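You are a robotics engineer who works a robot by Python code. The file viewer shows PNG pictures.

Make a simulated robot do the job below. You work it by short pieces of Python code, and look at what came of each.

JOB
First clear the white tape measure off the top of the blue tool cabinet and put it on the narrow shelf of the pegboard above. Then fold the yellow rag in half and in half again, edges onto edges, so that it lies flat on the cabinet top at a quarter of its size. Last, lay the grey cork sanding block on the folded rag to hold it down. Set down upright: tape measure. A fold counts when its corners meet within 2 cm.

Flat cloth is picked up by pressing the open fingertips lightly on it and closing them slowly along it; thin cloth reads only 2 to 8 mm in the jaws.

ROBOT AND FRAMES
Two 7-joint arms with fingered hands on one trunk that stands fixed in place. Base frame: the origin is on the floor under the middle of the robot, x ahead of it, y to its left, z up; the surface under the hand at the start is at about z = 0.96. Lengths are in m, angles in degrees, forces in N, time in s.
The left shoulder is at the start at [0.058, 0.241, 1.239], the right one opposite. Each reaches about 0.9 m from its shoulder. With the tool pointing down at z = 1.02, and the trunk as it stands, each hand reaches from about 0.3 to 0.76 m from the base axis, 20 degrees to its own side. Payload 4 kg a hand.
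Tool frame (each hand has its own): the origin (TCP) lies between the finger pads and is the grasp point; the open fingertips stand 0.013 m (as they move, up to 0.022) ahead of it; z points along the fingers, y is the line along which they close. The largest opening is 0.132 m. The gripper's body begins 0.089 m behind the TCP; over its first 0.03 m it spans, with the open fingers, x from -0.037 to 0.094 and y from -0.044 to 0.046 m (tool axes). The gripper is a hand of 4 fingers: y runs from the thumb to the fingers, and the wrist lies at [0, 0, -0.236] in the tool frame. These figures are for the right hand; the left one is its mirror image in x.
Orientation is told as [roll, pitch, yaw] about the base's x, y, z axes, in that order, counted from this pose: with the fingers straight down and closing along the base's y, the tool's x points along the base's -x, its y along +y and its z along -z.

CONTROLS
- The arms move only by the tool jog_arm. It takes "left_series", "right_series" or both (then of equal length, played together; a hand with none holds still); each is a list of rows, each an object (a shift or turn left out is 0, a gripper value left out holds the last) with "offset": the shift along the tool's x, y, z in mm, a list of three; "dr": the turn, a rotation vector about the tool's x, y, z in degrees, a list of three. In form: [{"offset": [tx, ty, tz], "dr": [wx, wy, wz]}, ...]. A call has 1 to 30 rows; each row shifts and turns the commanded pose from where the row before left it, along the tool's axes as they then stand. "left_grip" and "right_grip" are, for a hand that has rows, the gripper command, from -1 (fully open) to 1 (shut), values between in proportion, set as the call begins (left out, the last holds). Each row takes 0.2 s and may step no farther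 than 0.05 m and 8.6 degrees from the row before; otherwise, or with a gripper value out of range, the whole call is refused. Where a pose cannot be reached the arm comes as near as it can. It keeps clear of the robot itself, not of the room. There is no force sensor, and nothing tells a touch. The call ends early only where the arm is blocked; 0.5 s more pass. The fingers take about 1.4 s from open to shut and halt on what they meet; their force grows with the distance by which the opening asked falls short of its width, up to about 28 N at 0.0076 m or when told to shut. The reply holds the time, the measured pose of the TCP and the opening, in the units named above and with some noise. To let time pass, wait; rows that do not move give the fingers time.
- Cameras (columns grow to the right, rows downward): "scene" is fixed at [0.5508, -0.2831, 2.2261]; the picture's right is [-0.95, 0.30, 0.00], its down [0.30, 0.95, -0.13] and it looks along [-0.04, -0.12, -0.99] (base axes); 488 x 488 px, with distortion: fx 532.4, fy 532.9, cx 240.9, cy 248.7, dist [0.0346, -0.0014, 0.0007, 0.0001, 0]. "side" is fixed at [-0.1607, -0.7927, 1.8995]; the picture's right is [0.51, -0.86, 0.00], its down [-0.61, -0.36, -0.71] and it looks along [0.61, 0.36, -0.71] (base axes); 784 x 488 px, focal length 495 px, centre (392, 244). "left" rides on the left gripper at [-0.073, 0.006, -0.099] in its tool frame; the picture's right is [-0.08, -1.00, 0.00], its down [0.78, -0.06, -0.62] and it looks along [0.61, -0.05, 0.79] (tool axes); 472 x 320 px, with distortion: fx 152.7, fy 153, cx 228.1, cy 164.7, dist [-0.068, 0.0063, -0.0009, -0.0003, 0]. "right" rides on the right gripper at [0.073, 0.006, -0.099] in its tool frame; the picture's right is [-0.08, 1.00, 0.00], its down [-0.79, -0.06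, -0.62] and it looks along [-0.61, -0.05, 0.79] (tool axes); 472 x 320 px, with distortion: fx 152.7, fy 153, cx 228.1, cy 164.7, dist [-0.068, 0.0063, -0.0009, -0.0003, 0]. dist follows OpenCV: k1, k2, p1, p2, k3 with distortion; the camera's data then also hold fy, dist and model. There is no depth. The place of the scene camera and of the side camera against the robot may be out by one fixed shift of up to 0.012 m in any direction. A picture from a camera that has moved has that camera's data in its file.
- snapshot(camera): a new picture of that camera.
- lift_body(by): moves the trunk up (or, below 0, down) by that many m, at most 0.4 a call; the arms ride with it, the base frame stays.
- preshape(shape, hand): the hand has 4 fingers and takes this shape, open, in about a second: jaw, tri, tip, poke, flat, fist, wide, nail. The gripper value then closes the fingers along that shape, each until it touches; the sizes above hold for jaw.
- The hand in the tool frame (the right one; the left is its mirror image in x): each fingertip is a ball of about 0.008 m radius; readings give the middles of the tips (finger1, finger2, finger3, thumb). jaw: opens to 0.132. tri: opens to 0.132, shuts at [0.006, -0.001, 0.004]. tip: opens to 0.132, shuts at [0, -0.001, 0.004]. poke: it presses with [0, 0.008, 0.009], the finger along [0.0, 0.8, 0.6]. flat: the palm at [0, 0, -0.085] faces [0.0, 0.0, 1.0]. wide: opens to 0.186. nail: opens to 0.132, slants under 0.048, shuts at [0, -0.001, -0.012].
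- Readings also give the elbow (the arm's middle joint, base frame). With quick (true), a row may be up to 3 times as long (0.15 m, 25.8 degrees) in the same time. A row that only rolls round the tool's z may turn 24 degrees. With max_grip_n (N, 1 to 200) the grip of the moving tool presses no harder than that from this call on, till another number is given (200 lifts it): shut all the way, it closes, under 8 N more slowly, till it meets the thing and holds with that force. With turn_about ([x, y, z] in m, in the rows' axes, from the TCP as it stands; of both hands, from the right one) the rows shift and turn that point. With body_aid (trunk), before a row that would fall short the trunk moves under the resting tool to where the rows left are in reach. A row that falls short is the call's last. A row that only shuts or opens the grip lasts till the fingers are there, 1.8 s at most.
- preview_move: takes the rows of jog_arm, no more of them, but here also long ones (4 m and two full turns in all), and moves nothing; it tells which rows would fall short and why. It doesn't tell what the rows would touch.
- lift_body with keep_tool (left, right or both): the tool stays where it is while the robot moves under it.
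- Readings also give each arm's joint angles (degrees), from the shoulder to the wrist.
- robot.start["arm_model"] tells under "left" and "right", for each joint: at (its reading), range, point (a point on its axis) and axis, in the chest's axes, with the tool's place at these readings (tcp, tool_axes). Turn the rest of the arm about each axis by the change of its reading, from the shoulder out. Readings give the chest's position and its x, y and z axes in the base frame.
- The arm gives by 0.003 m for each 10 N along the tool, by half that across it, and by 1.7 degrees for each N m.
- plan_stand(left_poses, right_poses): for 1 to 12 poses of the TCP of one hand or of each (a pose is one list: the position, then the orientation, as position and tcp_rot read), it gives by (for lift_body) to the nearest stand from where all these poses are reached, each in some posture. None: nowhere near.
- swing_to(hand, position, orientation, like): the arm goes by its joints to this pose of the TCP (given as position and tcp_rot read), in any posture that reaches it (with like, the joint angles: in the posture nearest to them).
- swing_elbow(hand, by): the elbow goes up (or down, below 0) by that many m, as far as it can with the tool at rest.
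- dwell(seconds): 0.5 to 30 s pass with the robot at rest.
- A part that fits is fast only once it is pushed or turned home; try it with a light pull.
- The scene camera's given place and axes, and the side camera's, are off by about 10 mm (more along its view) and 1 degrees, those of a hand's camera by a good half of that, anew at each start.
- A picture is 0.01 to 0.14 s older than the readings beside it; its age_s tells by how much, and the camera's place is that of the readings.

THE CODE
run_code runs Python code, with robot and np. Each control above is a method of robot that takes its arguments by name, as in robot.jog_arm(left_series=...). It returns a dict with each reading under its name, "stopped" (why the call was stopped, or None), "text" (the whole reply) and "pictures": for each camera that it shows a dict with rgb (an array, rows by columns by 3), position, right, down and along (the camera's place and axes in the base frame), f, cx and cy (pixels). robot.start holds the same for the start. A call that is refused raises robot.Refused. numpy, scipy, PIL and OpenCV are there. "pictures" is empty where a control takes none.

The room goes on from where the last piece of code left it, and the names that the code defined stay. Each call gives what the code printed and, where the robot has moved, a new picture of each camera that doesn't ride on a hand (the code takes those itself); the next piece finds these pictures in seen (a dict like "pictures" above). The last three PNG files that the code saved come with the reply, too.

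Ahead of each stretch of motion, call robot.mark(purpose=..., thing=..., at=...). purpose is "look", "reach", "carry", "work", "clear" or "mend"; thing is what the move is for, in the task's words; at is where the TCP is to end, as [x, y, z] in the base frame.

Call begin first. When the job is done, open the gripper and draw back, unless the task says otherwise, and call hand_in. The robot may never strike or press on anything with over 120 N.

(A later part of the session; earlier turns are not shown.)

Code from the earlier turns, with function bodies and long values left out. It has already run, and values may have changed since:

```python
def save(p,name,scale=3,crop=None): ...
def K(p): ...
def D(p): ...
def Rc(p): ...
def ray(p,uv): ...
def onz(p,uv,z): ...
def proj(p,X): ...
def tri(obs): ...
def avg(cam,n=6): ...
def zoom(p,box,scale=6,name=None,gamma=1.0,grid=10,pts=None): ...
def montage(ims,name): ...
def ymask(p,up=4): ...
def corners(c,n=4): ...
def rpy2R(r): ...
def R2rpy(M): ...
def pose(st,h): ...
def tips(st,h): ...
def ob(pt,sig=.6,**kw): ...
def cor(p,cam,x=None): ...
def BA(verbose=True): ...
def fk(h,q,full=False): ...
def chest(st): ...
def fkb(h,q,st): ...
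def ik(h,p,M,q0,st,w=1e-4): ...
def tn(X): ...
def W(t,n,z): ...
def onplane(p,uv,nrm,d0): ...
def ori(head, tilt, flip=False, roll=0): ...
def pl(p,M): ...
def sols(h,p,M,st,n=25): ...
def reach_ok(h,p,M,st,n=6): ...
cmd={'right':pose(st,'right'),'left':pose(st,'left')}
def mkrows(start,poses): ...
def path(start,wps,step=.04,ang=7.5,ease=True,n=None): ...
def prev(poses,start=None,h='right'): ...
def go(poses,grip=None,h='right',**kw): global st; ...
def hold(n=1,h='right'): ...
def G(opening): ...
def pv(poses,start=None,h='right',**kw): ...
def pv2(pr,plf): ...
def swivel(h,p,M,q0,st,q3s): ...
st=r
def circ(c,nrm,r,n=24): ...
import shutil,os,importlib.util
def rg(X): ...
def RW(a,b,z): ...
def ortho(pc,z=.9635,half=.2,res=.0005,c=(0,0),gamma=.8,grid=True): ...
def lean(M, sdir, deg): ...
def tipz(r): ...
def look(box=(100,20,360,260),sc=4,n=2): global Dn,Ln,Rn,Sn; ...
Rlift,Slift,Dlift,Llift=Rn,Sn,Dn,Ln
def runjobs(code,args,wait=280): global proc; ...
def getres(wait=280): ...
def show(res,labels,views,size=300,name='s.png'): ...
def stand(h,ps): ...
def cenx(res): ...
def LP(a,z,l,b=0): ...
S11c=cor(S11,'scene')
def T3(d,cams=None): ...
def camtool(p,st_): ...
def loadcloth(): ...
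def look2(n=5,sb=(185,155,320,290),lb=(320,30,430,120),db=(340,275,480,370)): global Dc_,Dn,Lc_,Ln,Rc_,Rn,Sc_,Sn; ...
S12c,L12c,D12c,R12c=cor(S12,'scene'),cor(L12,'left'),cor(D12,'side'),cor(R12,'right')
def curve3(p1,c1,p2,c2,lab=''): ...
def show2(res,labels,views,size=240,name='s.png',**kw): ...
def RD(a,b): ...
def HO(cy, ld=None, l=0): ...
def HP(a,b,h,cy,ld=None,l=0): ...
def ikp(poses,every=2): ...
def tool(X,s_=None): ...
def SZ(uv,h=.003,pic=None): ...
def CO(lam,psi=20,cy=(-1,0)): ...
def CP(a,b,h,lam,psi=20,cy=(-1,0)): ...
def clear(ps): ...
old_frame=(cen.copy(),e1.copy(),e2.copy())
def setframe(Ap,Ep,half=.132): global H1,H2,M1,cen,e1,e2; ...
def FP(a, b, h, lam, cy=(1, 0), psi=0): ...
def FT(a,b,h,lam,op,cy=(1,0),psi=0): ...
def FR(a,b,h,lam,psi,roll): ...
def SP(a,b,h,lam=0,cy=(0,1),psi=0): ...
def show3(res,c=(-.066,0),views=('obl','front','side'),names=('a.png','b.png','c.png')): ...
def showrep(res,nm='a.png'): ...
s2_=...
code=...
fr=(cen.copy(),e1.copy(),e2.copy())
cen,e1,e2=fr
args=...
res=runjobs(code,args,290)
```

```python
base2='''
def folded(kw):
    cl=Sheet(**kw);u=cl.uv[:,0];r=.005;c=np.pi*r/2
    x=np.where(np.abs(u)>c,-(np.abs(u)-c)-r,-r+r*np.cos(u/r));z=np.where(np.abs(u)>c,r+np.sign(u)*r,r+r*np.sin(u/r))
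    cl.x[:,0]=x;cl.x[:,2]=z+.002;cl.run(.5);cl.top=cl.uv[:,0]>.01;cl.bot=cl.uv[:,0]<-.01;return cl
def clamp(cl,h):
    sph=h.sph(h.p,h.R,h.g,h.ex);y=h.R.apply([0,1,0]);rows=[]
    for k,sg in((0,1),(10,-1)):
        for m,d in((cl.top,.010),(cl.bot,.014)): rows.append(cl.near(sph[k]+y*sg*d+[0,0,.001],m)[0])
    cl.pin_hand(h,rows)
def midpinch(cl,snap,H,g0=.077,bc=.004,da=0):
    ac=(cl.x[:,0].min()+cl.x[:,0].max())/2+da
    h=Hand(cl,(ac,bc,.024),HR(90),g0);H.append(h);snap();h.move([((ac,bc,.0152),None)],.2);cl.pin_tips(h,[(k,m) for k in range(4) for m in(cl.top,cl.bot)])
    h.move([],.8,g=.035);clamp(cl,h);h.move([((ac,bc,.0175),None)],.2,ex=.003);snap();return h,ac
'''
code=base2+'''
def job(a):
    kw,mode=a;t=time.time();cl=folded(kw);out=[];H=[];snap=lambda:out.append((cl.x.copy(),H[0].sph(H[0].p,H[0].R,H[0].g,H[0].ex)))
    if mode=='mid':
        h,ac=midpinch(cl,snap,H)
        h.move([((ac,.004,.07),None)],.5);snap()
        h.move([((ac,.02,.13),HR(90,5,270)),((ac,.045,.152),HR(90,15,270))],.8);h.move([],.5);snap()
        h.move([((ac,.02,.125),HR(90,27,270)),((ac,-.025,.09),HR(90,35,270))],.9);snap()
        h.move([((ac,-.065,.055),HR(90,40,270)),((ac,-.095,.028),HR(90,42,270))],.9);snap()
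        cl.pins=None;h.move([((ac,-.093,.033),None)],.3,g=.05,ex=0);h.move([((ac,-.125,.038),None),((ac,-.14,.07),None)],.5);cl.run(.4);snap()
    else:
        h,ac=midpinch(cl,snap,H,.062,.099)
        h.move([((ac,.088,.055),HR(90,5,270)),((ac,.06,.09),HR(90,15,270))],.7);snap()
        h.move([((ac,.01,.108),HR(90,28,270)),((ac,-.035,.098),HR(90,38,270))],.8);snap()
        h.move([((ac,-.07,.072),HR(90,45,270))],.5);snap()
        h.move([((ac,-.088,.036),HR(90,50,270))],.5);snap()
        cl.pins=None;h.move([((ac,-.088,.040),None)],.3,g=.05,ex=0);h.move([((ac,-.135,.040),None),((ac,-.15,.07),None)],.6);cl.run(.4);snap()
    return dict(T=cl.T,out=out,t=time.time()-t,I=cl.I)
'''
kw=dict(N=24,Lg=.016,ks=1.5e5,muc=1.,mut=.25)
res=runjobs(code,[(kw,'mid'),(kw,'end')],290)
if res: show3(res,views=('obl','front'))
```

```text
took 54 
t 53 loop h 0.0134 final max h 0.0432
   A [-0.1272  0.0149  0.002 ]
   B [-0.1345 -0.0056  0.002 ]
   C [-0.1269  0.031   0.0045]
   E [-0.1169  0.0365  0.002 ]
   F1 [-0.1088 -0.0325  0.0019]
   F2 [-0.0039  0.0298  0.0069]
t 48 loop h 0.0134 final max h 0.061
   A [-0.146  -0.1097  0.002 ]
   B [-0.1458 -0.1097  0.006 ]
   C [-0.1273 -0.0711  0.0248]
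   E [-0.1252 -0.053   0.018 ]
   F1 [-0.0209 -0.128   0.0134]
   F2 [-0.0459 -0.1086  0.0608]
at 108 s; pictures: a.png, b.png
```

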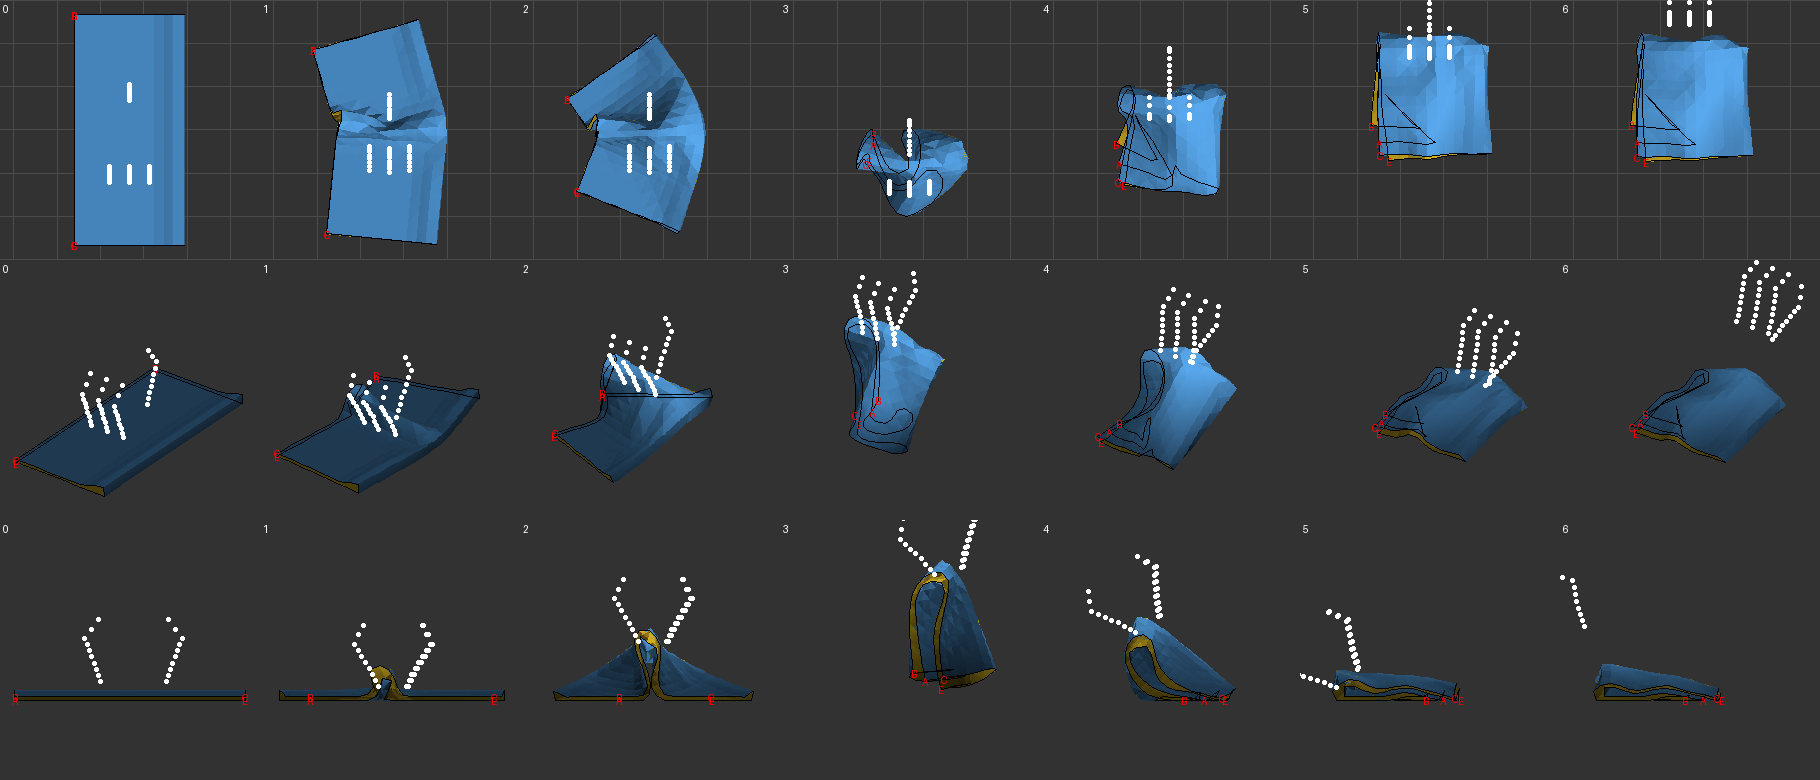

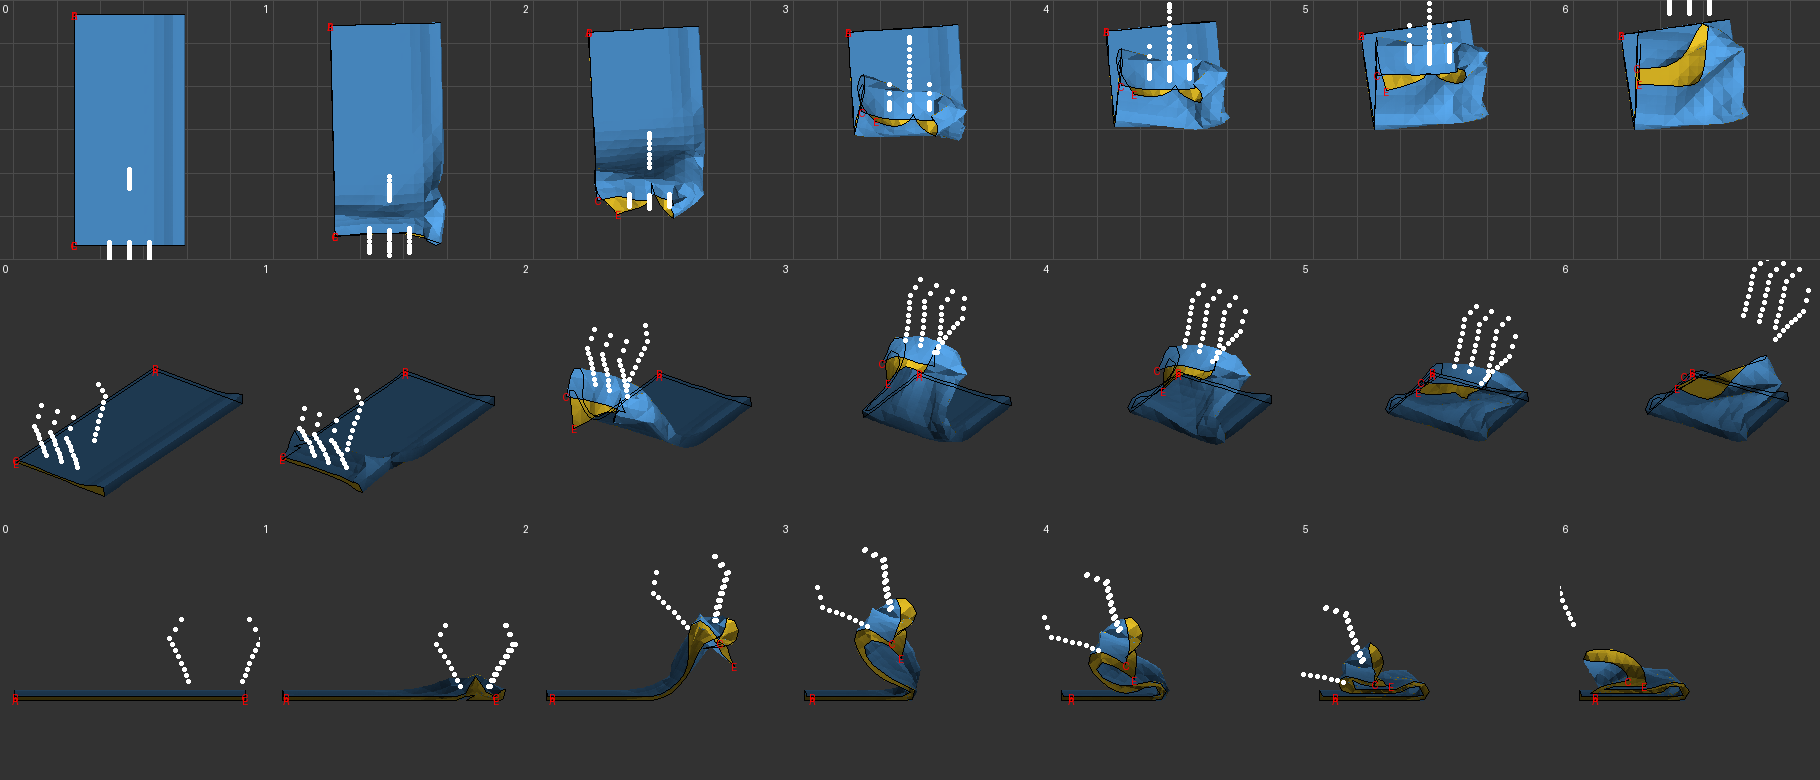

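```python
base2+='''
def axispins(cl,h,rows,ts):
    sph=h.sph(h.p,h.R,h.g,h.ex);P=sp.csr_matrix(np.array(rows));Wt=np.zeros((len(rows),len(sph)));Wt[:,0]=1-np.array(ts);Wt[:,10]=ts;cl.pins=(P,Wt,np.zeros((len(rows),3)))
def clamp2(cl,h):
    sph=h.sph(h.p,h.R,h.g,h.ex);y=h.R.apply([0,1,0]);rows=[];ts=[]
    for k,sg in((0,1),(10,-1)):
        for m,d in((cl.top,.010),(cl.bot,.014)): rows.append(cl.near(sph[k]+y*sg*d+[0,0,.001],m)[0]);ts.append(d/h.g if k==0 else 1-d/h.g)
    axispins(cl,h,rows,ts)
def arc(ac,yd,bf,r,angs,leans,h0=.01):
    return [((ac,bf+r*np.cos(np.radians(t)),h0+r*np.sin(np.radians(t))),HR(yd,l,270)) for t,l in zip(angs,leans)]
'''
code=base2+'''
def job(a):
    kw,mode,P=a;t=time.time();cl=folded(kw);out=[];H=[];snap=lambda:out.append((cl.x.copy(),H[0].sph(H[0].p,H[0].R,H[0].g,H[0].ex)))
    ac=(cl.x[:,0].min()+cl.x[:,0].max())/2+P.get('da',0)
    if mode=='across':
        d=P.get('d',.016);bc=.133-d;l0=P.get('l0',-10)
        h=Hand(cl,(ac,bc,.024),HR(0,l0,270),P.get('g0',.066),three=False);H.append(h);h.move([((ac,bc,.0152),None)],.2);cl.pin_tips(h,[(k,m) for k in range(2) for m in(cl.top,cl.bot)])
        h.move([],.8,g=.034);clamp2(cl,h);h.move([((ac,bc,.0175),None)],.2);snap();r=.133-d-.014
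        h.move(arc(ac,0,0,r+.005,[25,55],[0,12]),.7);snap()
        h.move(arc(ac,0,0,r,[80,100],[25,33]),.7);snap()
        h.move(arc(ac,0,0,r,[120,140],[40,45]),.6);snap()
        h.move([((ac,-(.133-d)+.006,.036),HR(0,48,270))],.6);snap()
        cl.pins=None;h.move([],.5,g=.07);snap();h.move([((ac,-.16,.036),None),((ac,-.18,.07),None)],.6);cl.run(.4);snap()
    if mode=='edgeup':
        d=.014;bc=.133-d
        h=Hand(cl,(ac,bc,.1),HR(90),.026);H.append(h)
        u=.066+(ac+.066)*-1
        rows=[cl.near(np.array([ac,bc,.006]),cl.top)[0],cl.near(np.array([ac,bc,.002]),cl.bot)[0]]
        rad=cl.rad;cl.rad=-1
        h.p=np.array([ac,bc,.004]);h.R=HR(90,-89,270);axispins(cl,h,rows,[.42,.58]);h.move([((ac,bc-.005,.03),HR(90,-60,270)),((ac,bc-.025,.05),HR(90,-30,270))],.6);cl.rad=rad
        r=.133-d-.012
        h.move(arc(ac,90,0,r,[55],[-5]),.5,ex=.004);snap()
        h.move(arc(ac,90,0,r,[80,100],[10,20]),.7);snap()
        h.move(arc(ac,90,0,r,[120,140],[30,38]),.6);snap()
        h.move([((ac,-(.133-d)+.006,.032),HR(90,43,270))],.6);snap()
        cl.pins=None;h.move([((ac,-(.133-d)+.009,.037),None)],.3,g=.04,ex=0);snap();h.move([((ac,-.145,.038),None),((ac,-.16,.07),None)],.6);cl.run(.4);snap()
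    return dict(T=cl.T,out=out,t=time.time()-t,I=cl.I)
'''
res=runjobs(code,[(kw,'across',{}),(kw,'edgeup',{})],290)
if res: show3(res,views=('obl','front'))
```

```text
took 52 
t 51 loop h 0.0291 final max h 0.0485
   A [-0.1442 -0.1283  0.002 ]
   B [-0.1441 -0.1282  0.006 ]
   C [-0.1188 -0.1424  0.0094]
   E [-0.1279 -0.1223  0.0129]
   F1 [-0.0195 -0.1489  0.0134]
   F2 [-0.0347 -0.1272  0.0485]
t 43 loop h 0.1125 final max h 0.0306
   A [-0.1516 -0.1303  0.002 ]
   B [-0.1488 -0.1299  0.006 ]
   C [-0.1071 -0.1894  0.002 ]
   E [-0.1299 -0.1569  0.003 ]
   F1 [-0.0384 -0.1926  0.0131]
   F2 [-0.0021 -0.1964  0.0301]
at 108 s; pictures: a.png, b.png
```

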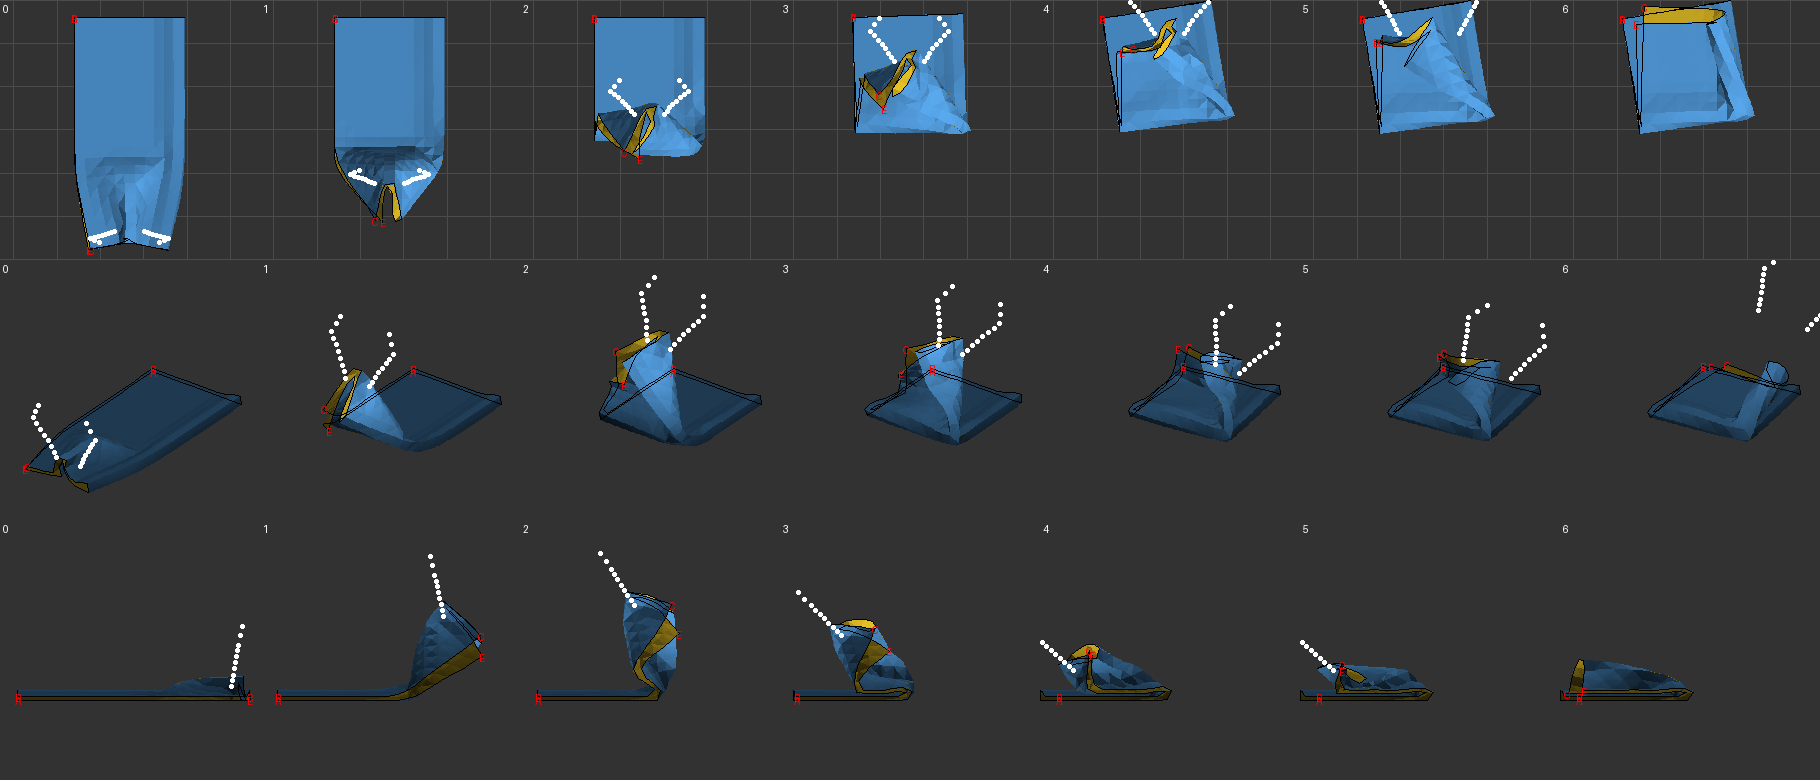

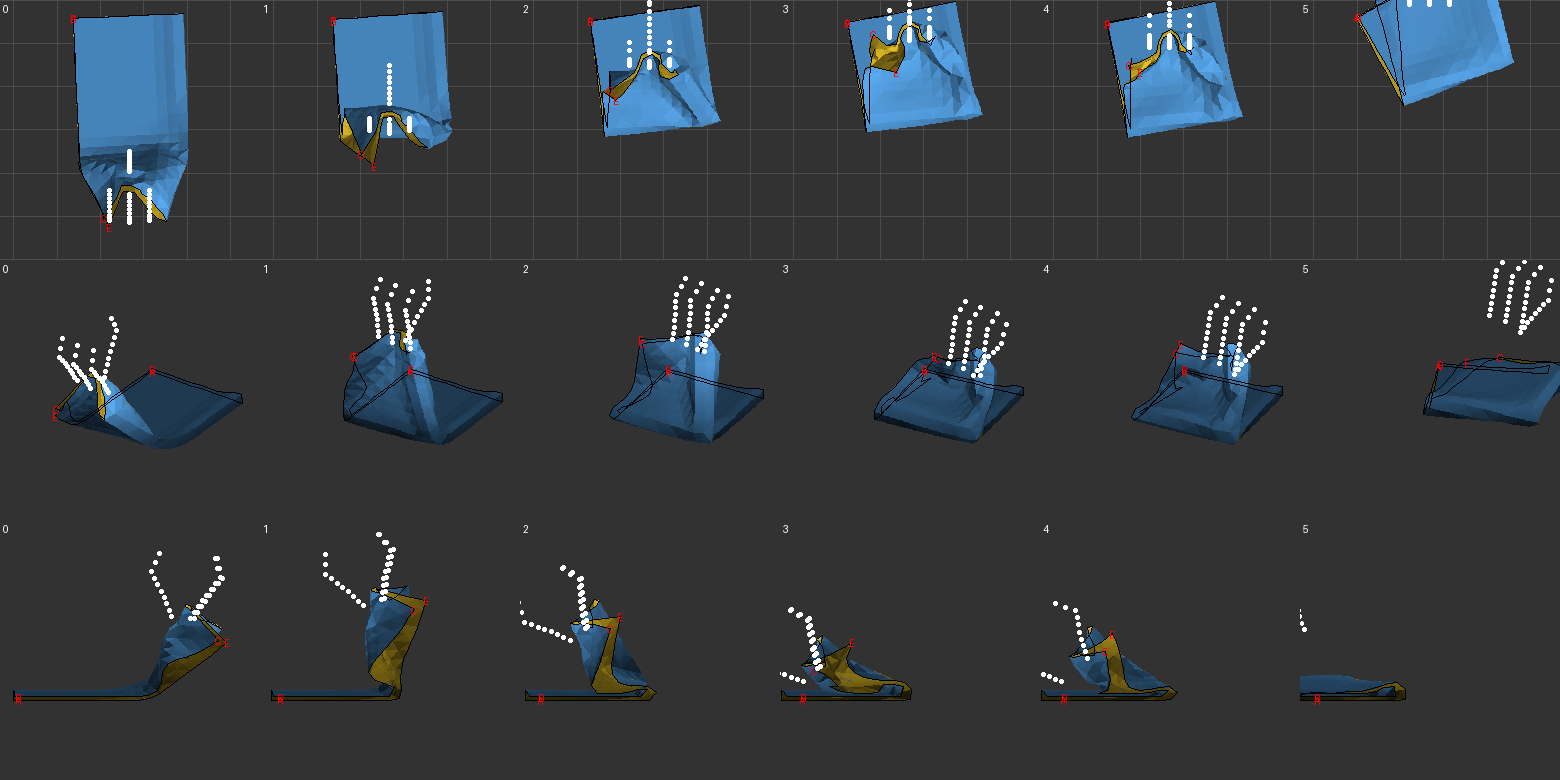

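```python
def show4(res,labels,nm='a.png',size=205,c=(-.066,-.02),obl=(-3,-1)):
    cm=loadcloth();rows=[]
    for r,lb in zip(res,labels):
        I=r['I'];N=len(I);x=r['out'][-1][0]
        rows.append([cm.draw(x_,r['T'],'top',size,.15,pts=s,txt=str(lb) if i==0 else '',c=c) for i,(x_,s) in enumerate(r['out'])][-7:]+[cm.draw(r['out'][i][0]-[0,0,.03],r['T'],'obl',size,.13,c=(c[0],-.06)) for i in obl])
        A,B,C,E=[x[k] for k in(I[0,0],I[-1,0],I[-1,-1],I[0,-1])];F1=x[I[(N-1)//2:N//2+1,0]].mean(0);F2=x[I[(N-1)//2:N//2+1,-1]].mean(0)
        f=lambda v:(v*1000).round().astype(int).tolist()
        print(lb,'B-A',f(B-A),'C-A',f(C-A),'E-A',f(E-A),'F2-F1',f(F2-F1),'maxh',f(x[:,2].max()),'t',round(r['t']))
    cm.sheet(rows,nm)
args=[(kw,'across',dict(da=da,g0=.06)) for da in(-.015,.012,.025,.036)]+[(dict(kw,N=20,Lg=.02),'across',dict(da=da,g0=.06)) for da in(0,.025)]
res=runjobs(code,args,295)
if res: show4(res,[(a[0]['N'],a[2]['da']) for a in args])
```

```text
took 139 
(24, -0.015) B-A [0, 0, 4] C-A [25, -13, 7] E-A [15, 7, 11] F2-F1 [-73, 56, 14] maxh 38 t 52
(24, 0.012) B-A [0, 0, 4] C-A [39, -21, 8] E-A [29, 1, 10] F2-F1 [-3, 34, 42] maxh 50 t 53
(24, 0.025) B-A [0, 0, 4] C-A [40, -22, 8] E-A [34, -2, 12] F2-F1 [-4, 35, 39] maxh 48 t 51
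(24, 0.036) B-A [0, 0, 4] C-A [27, -3, 8] E-A [28, 15, 12] F2-F1 [28, 31, 28] maxh 40 t 51
(20, 0) B-A [3, -1, 4] C-A [12, 10, 8] E-A [2, 35, 9] F2-F1 [-35, 42, 48] maxh 57 t 34
(20, 0.025) B-A [8, -2, 4] C-A [26, -3, 8] E-A [13, 26, 7] F2-F1 [-10, 33, 42] maxh 51 t 35
at 108 s; pictures: a.png
```

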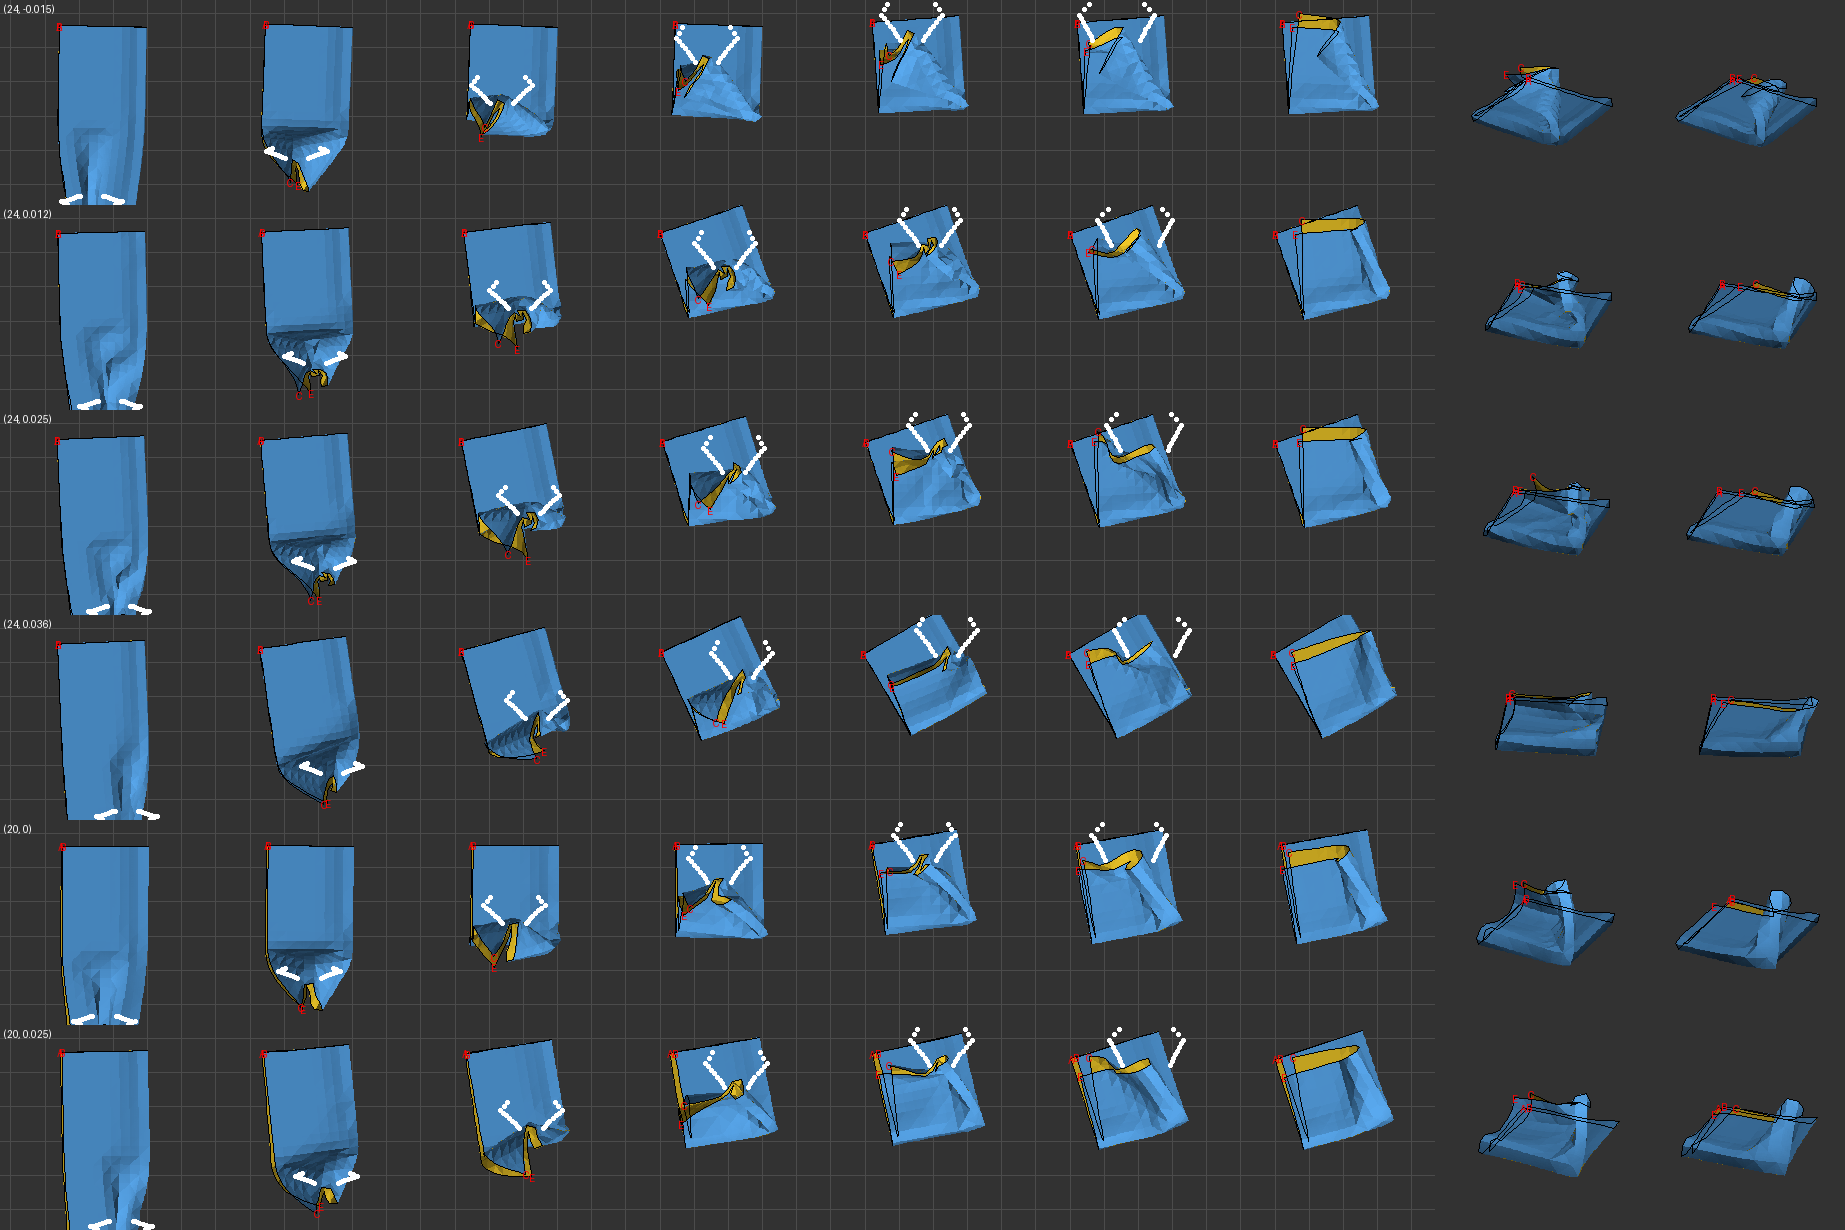

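```python
codeM=base2+'''
def job(a):
    kw,mode,P=a;t=time.time();cl=folded(kw);out=[];H=[];snap=lambda:out.append((cl.x.copy(),H[0].sph(H[0].p,H[0].R,H[0].g,H[0].ex)))
    ac=(cl.x[:,0].min()+cl.x[:,0].max())/2+P.get('da',0);yd=P.get('yd',90);bc=P.get('bc',.004)
    h=Hand(cl,(ac,bc,.026),HR(yd),P.get('g0',.07));H.append(h);h.move([((ac,bc,.0152),None)],.2);cl.pin_tips(h,[(k,m) for k in range(4) for m in(cl.top,cl.bot)])
    h.move([],.8,g=.035);clamp2(cl,h);h.move([((ac,bc,.0175),None)],.2,ex=P.get('ex',.002));snap()
    h.move([((ac,bc,.07),None)],.5);snap();top=P.get('top',.155)
    h.move([((ac,.02,top-.02),HR(yd,5,270)),((ac,.045,top),HR(yd,15,270))],.8);h.move([],.4);snap();s=P.get('s',0)
    h.move([((ac+s*.2,.02,.125),HR(yd,27,270)),((ac+s*.5,-.025,.09),HR(yd,35,270))],.9);snap()
    h.move([((ac+s*.8,-.065,.055),HR(yd,40,270)),((ac+s,-.095,.03),HR(yd,42,270))],.9);snap()
    cl.pins=None;h.move([((ac+s,-.093,.035),None)],.3,g=.05,ex=0);h.move([((ac+s,-.125,.04),None),((ac+s,-.14,.07),None)],.5);cl.run(.4);snap()
    return dict(T=cl.T,out=out,t=time.time()-t,I=cl.I)
'''
args=[(kw,'mid',dict(da=da,yd=yd,s=s,top=top)) for da,yd,s,top in((.015,90,0,.16),(.03,90,.02,.165),(.042,90,.04,.17),(.015,270,0,.16),(.03,270,.02,.165),(0,270,0,.155))]
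res=runjobs(codeM,args,295)
if res: show4(res,[tuple(a[2].values()) for a in args],obl=(2,3,-1))
```

```text
took 159 
(0.015, 90, 0, 0.16) B-A [-1, -37, 0] C-A [-16, -3, 4] E-A [-6, 0, 2] F2-F1 [46, 31, 4] maxh 47 t 54
(0.03, 90, 0.02, 0.165) B-A [-15, -17, 0] C-A [-63, -9, 8] E-A [-43, -20, 0] F2-F1 [34, 36, 20] maxh 41 t 53
(0.042, 90, 0.04, 0.17) B-A [-7, -14, 0] C-A [-19, 17, 3] E-A [-13, 18, 0] F2-F1 [41, 26, 7] maxh 44 t 54
(0.015, 270, 0, 0.16) B-A [-5, -3, 0] C-A [7, 19, 5] E-A [15, 23, 0] F2-F1 [50, 4, 22] maxh 53 t 52
(0.03, 270, 0.02, 0.165) B-A [-31, 29, 0] C-A [-14, 67, 6] E-A [-15, 67, 0] F2-F1 [75, 30, 24] maxh 55 t 52
(0, 270, 0, 0.155) B-A [-11, -26, 0] C-A [-3, -5, 9] E-A [1, -1, 4] F2-F1 [0, 43, 49] maxh 59 t 51
at 108 s; pictures: a.png
```

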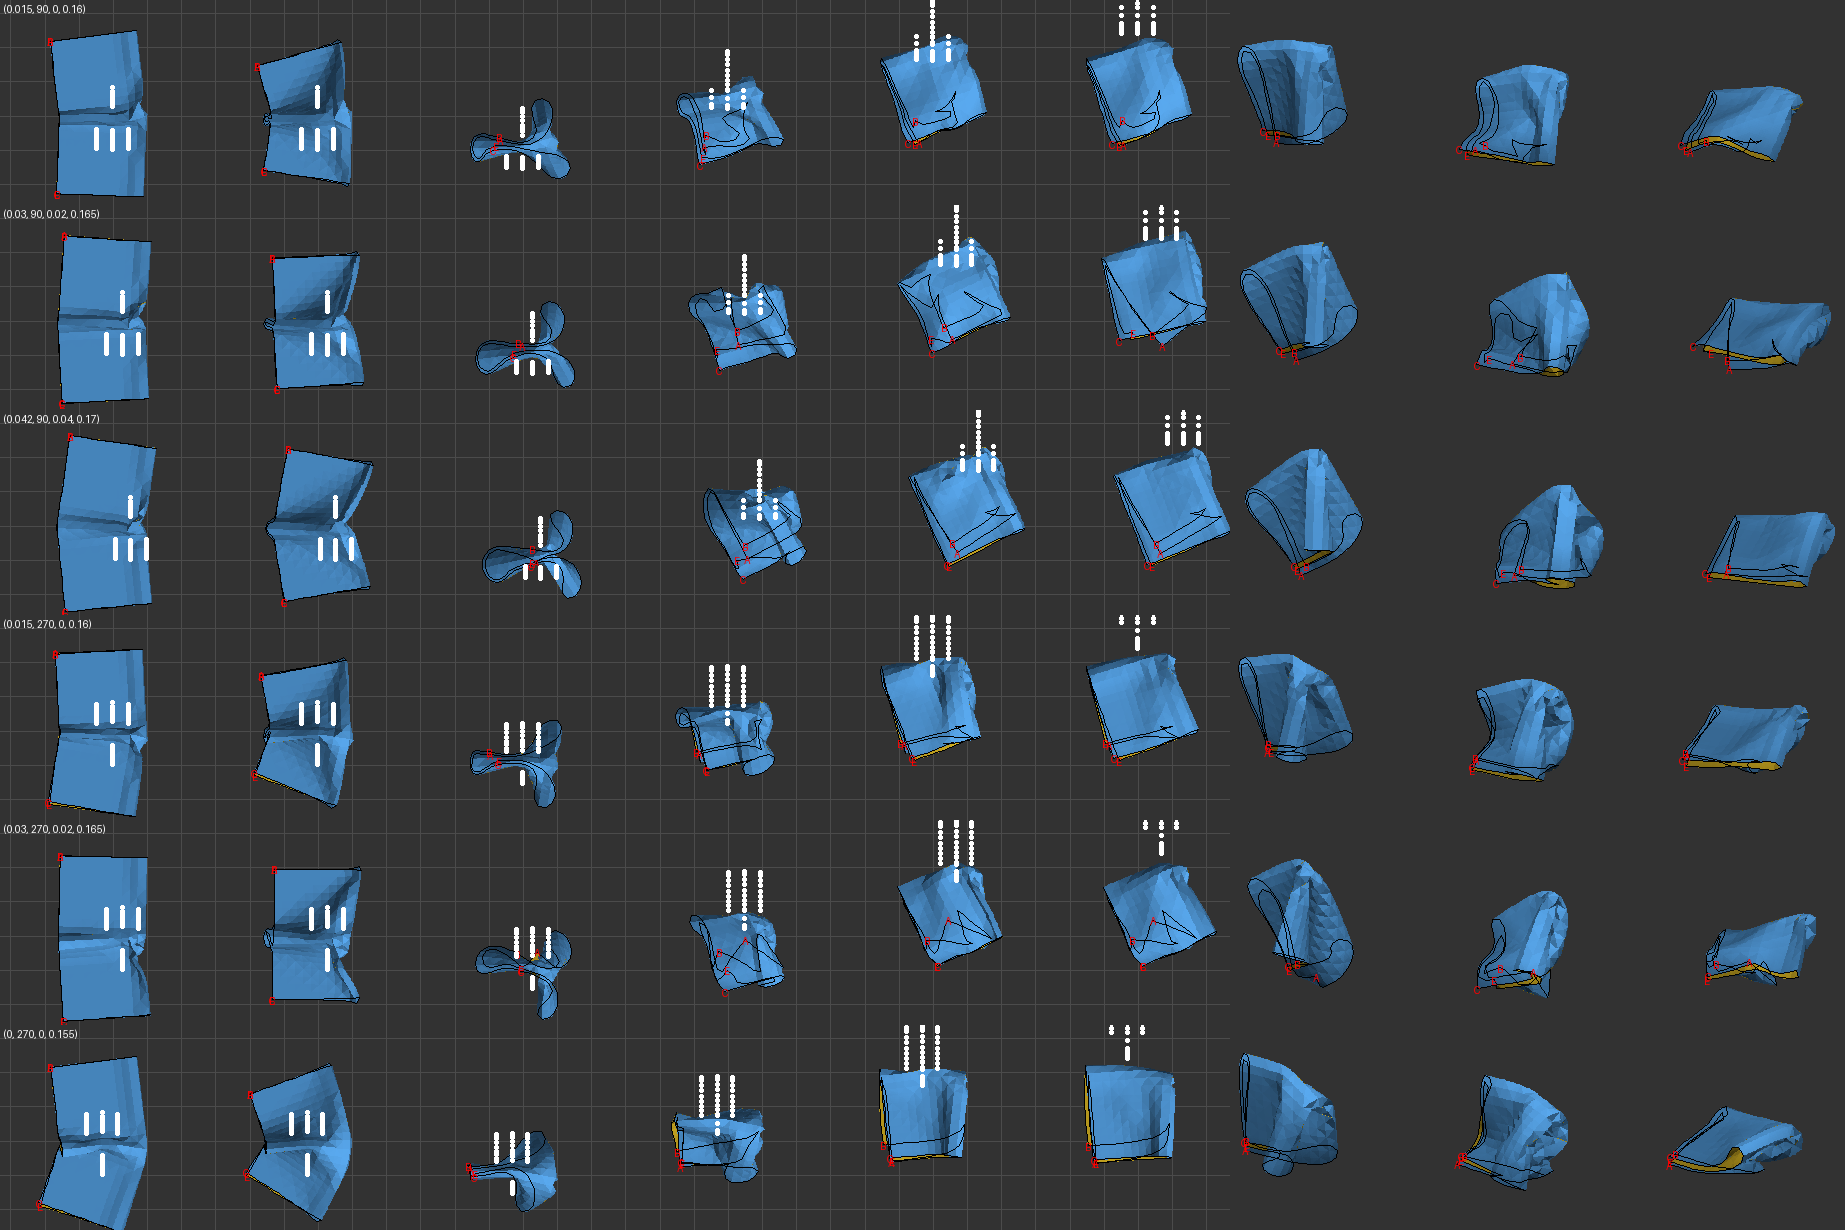

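```python
codeT=base2+'''
def RO(yd,l,ld=270,l2=0,ld2=0):
    R=HR(yd,l2,ld2)
    if l: a=np.radians(ld);R=Rot.from_rotvec(np.cross(Z,[np.cos(a),np.sin(a),0])*np.radians(l))*R
    return R
def job(a):
    kw,mode,P=a;t=time.time();cl=folded(kw);out=[];H=[];snap=lambda:out.append((cl.x.copy(),H[0].sph(H[0].p,H[0].R,H[0].g,H[0].ex)))
    af=cl.x[:,0].max();d=P.get('d',.018);bc=.133-d;top=P.get('top',.125);bt=P.get('bt',0)
    if mode=='side':
        L=P.get('L',.04);th=np.array([af-L,bc,.0152]);f0=np.array([af+.011,bc,.0085])
        def hp(f,th=th): v=f-th;return ((f+th)/2,HR(0,np.degrees(np.arctan2(v[2],v[0])),180),np.linalg.norm(v))
        p,R,g=hp(f0);h=Hand(cl,p+[0,0,.012],R,g,three=P.get('three',True));H.append(h);h.move([(p,R,g)],.2);cl.pin_tips(h,[(0,cl.top),(0,cl.bot),(1,None)])
        h.move([hp(np.array([af+.002,bc,.013])),hp(np.array([af-L+.033,bc,.019]))],.5);cl.pin_tips(h,[(0,cl.top),(0,cl.bot)]);h.move([hp(np.array([af-L+.026,bc,.0175]))],.3)
        sph=h.sph(h.p,h.R,h.g,h.ex);m=(sph[0]+sph[10])/2;rows=[cl.near(m-[.002,0,0],cl.uv[:,0]>-.007)[0],cl.near(m+[.002,0,0],cl.uv[:,0]<.007)[0]];axispins(cl,h,rows,[.42,.58]);snap()
        u=[abs(r@cl.uv[:,0]) for r in rows];ac=af-np.mean(u)+.002;yd=[10,40,80,90,90,90]
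    else:
        ac=af-P['w'];g0=P.get('g0',.056)
        h=Hand(cl,(ac,bc,.026),HR(0,10,270),g0,three=False);H.append(h);h.move([((ac,bc,.0152),None)],.2);cl.pin_tips(h,[(k,m) for k in range(2) for m in(cl.top,cl.bot)])
        h.move([],.7,g=.034);clamp2(cl,h);h.move([((ac,bc,.0175),None)],.2);snap();yd=P.get('yd',[0]*6)
    r=.133-d-.012
    h.move([((ac,.10,.06),RO(yd[0],5)),((ac,.06,.10),RO(yd[1],8))],.7,ex=.003);snap()
    h.move([((ac,bt,top),RO(yd[2],14))],.6);h.move([],.2);snap()
    h.move([((ac,-.04,.01+r*.93),RO(yd[3],25)),((ac,-.078,.01+r*.68),RO(yd[4],35))],.7);snap()
    h.move([((ac,-(.133-d)+.004,.042),RO(yd[5],43))],.6);snap()
    cl.pins=None;h.move([((ac,-(.133-d)+.006,.046),None)],.4,g=.05,ex=0);snap();h.move([((ac,-.15,.046),None),((ac,-.17,.08),None)],.6);cl.run(.4);snap()
    return dict(T=cl.T,out=out,t=time.time()-t,I=cl.I)
'''
args=[(kw,'side',dict(top=.122)),(kw,'side',dict(top=.14,bt=.01)),(kw,'across',dict(w=.032,top=.14,bt=.01)),(kw,'across',dict(w=.06,top=.14,bt=.01)),(dict(kw,N=25),'side',dict(top=.135,bt=.01)),(dict(kw,N=25),'across',dict(w=.05,top=.135,bt=.01))]
res=runjobs(codeT,args,295)
if res: show4(res,[(a[0]['N'],a[1])+tuple(a[2].values()) for a in args],obl=(2,4,-1))
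```

```text
took 154 
(24, 'side', 0.122) B-A [1, 1, 4] C-A [106, 40, 8] E-A [71, 85, 8] F2-F1 [3, 49, 19] maxh 31 t 45
(24, 'side', 0.14, 0.01) B-A [2, 2, 4] C-A [101, 41, 8] E-A [62, 78, 8] F2-F1 [-8, 33, 19] maxh 31 t 46
(24, 'across', 0.032, 0.14, 0.01) B-A [0, -1, 4] C-A [25, -14, 8] E-A [18, 5, 11] F2-F1 [-2, 23, 39] maxh 48 t 49
(24, 'across', 0.06, 0.14, 0.01) B-A [0, 0, 4] C-A [24, -23, 0] E-A [27, -10, 12] F2-F1 [-86, 41, 23] maxh 36 t 47
(25, 'side', 0.135, 0.01) B-A [1, 0, 4] C-A [121, 43, 8] E-A [88, 75, 8] F2-F1 [1, 38, 19] maxh 34 t 53
(25, 'across', 0.05, 0.135, 0.01) B-A [1, 0, 4] C-A [9, 35, 20] E-A [7, 54, 16] F2-F1 [-36, 42, 52] maxh 54 t 59
at 108 s; pictures: none, as the robot has not moved
```

```python
print(cmd['right'][0], st['t'])
show4(res,[(a[0]['N'],a[1])+tuple(a[2].values()) for a in args],nm='d.png',obl=(2,4,-1));print(os.getcwd())
```

```text
[ 0.33855122 -0.45995414  1.0563    ] 108.0
(24, 'side', 0.122) B-A [1, 1, 4] C-A [106, 40, 8] E-A [71, 85, 8] F2-F1 [3, 49, 19] maxh 31 t 45
(24, 'side', 0.14, 0.01) B-A [2, 2, 4] C-A [101, 41, 8] E-A [62, 78, 8] F2-F1 [-8, 33, 19] maxh 31 t 46
(24, 'across', 0.032, 0.14, 0.01) B-A [0, -1, 4] C-A [25, -14, 8] E-A [18, 5, 11] F2-F1 [-2, 23, 39] maxh 48 t 49
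(24, 'across', 0.06, 0.14, 0.01) B-A [0, 0, 4] C-A [24, -23, 0] E-A [27, -10, 12] F2-F1 [-86, 41, 23] maxh 36 t 47
(25, 'side', 0.135, 0.01) B-A [1, 0, 4] C-A [121, 43, 8] E-A [88, 75, 8] F2-F1 [1, 38, 19] maxh 34 t 53
(25, 'across', 0.05, 0.135, 0.01) B-A [1, 0, 4] C-A [9, 35, 20] E-A [7, 54, 16] F2-F1 [-36, 42, 52] maxh 54 t 59
/workdir/runs/start0
at 108 s; pictures: none, as the robot has not moved
```

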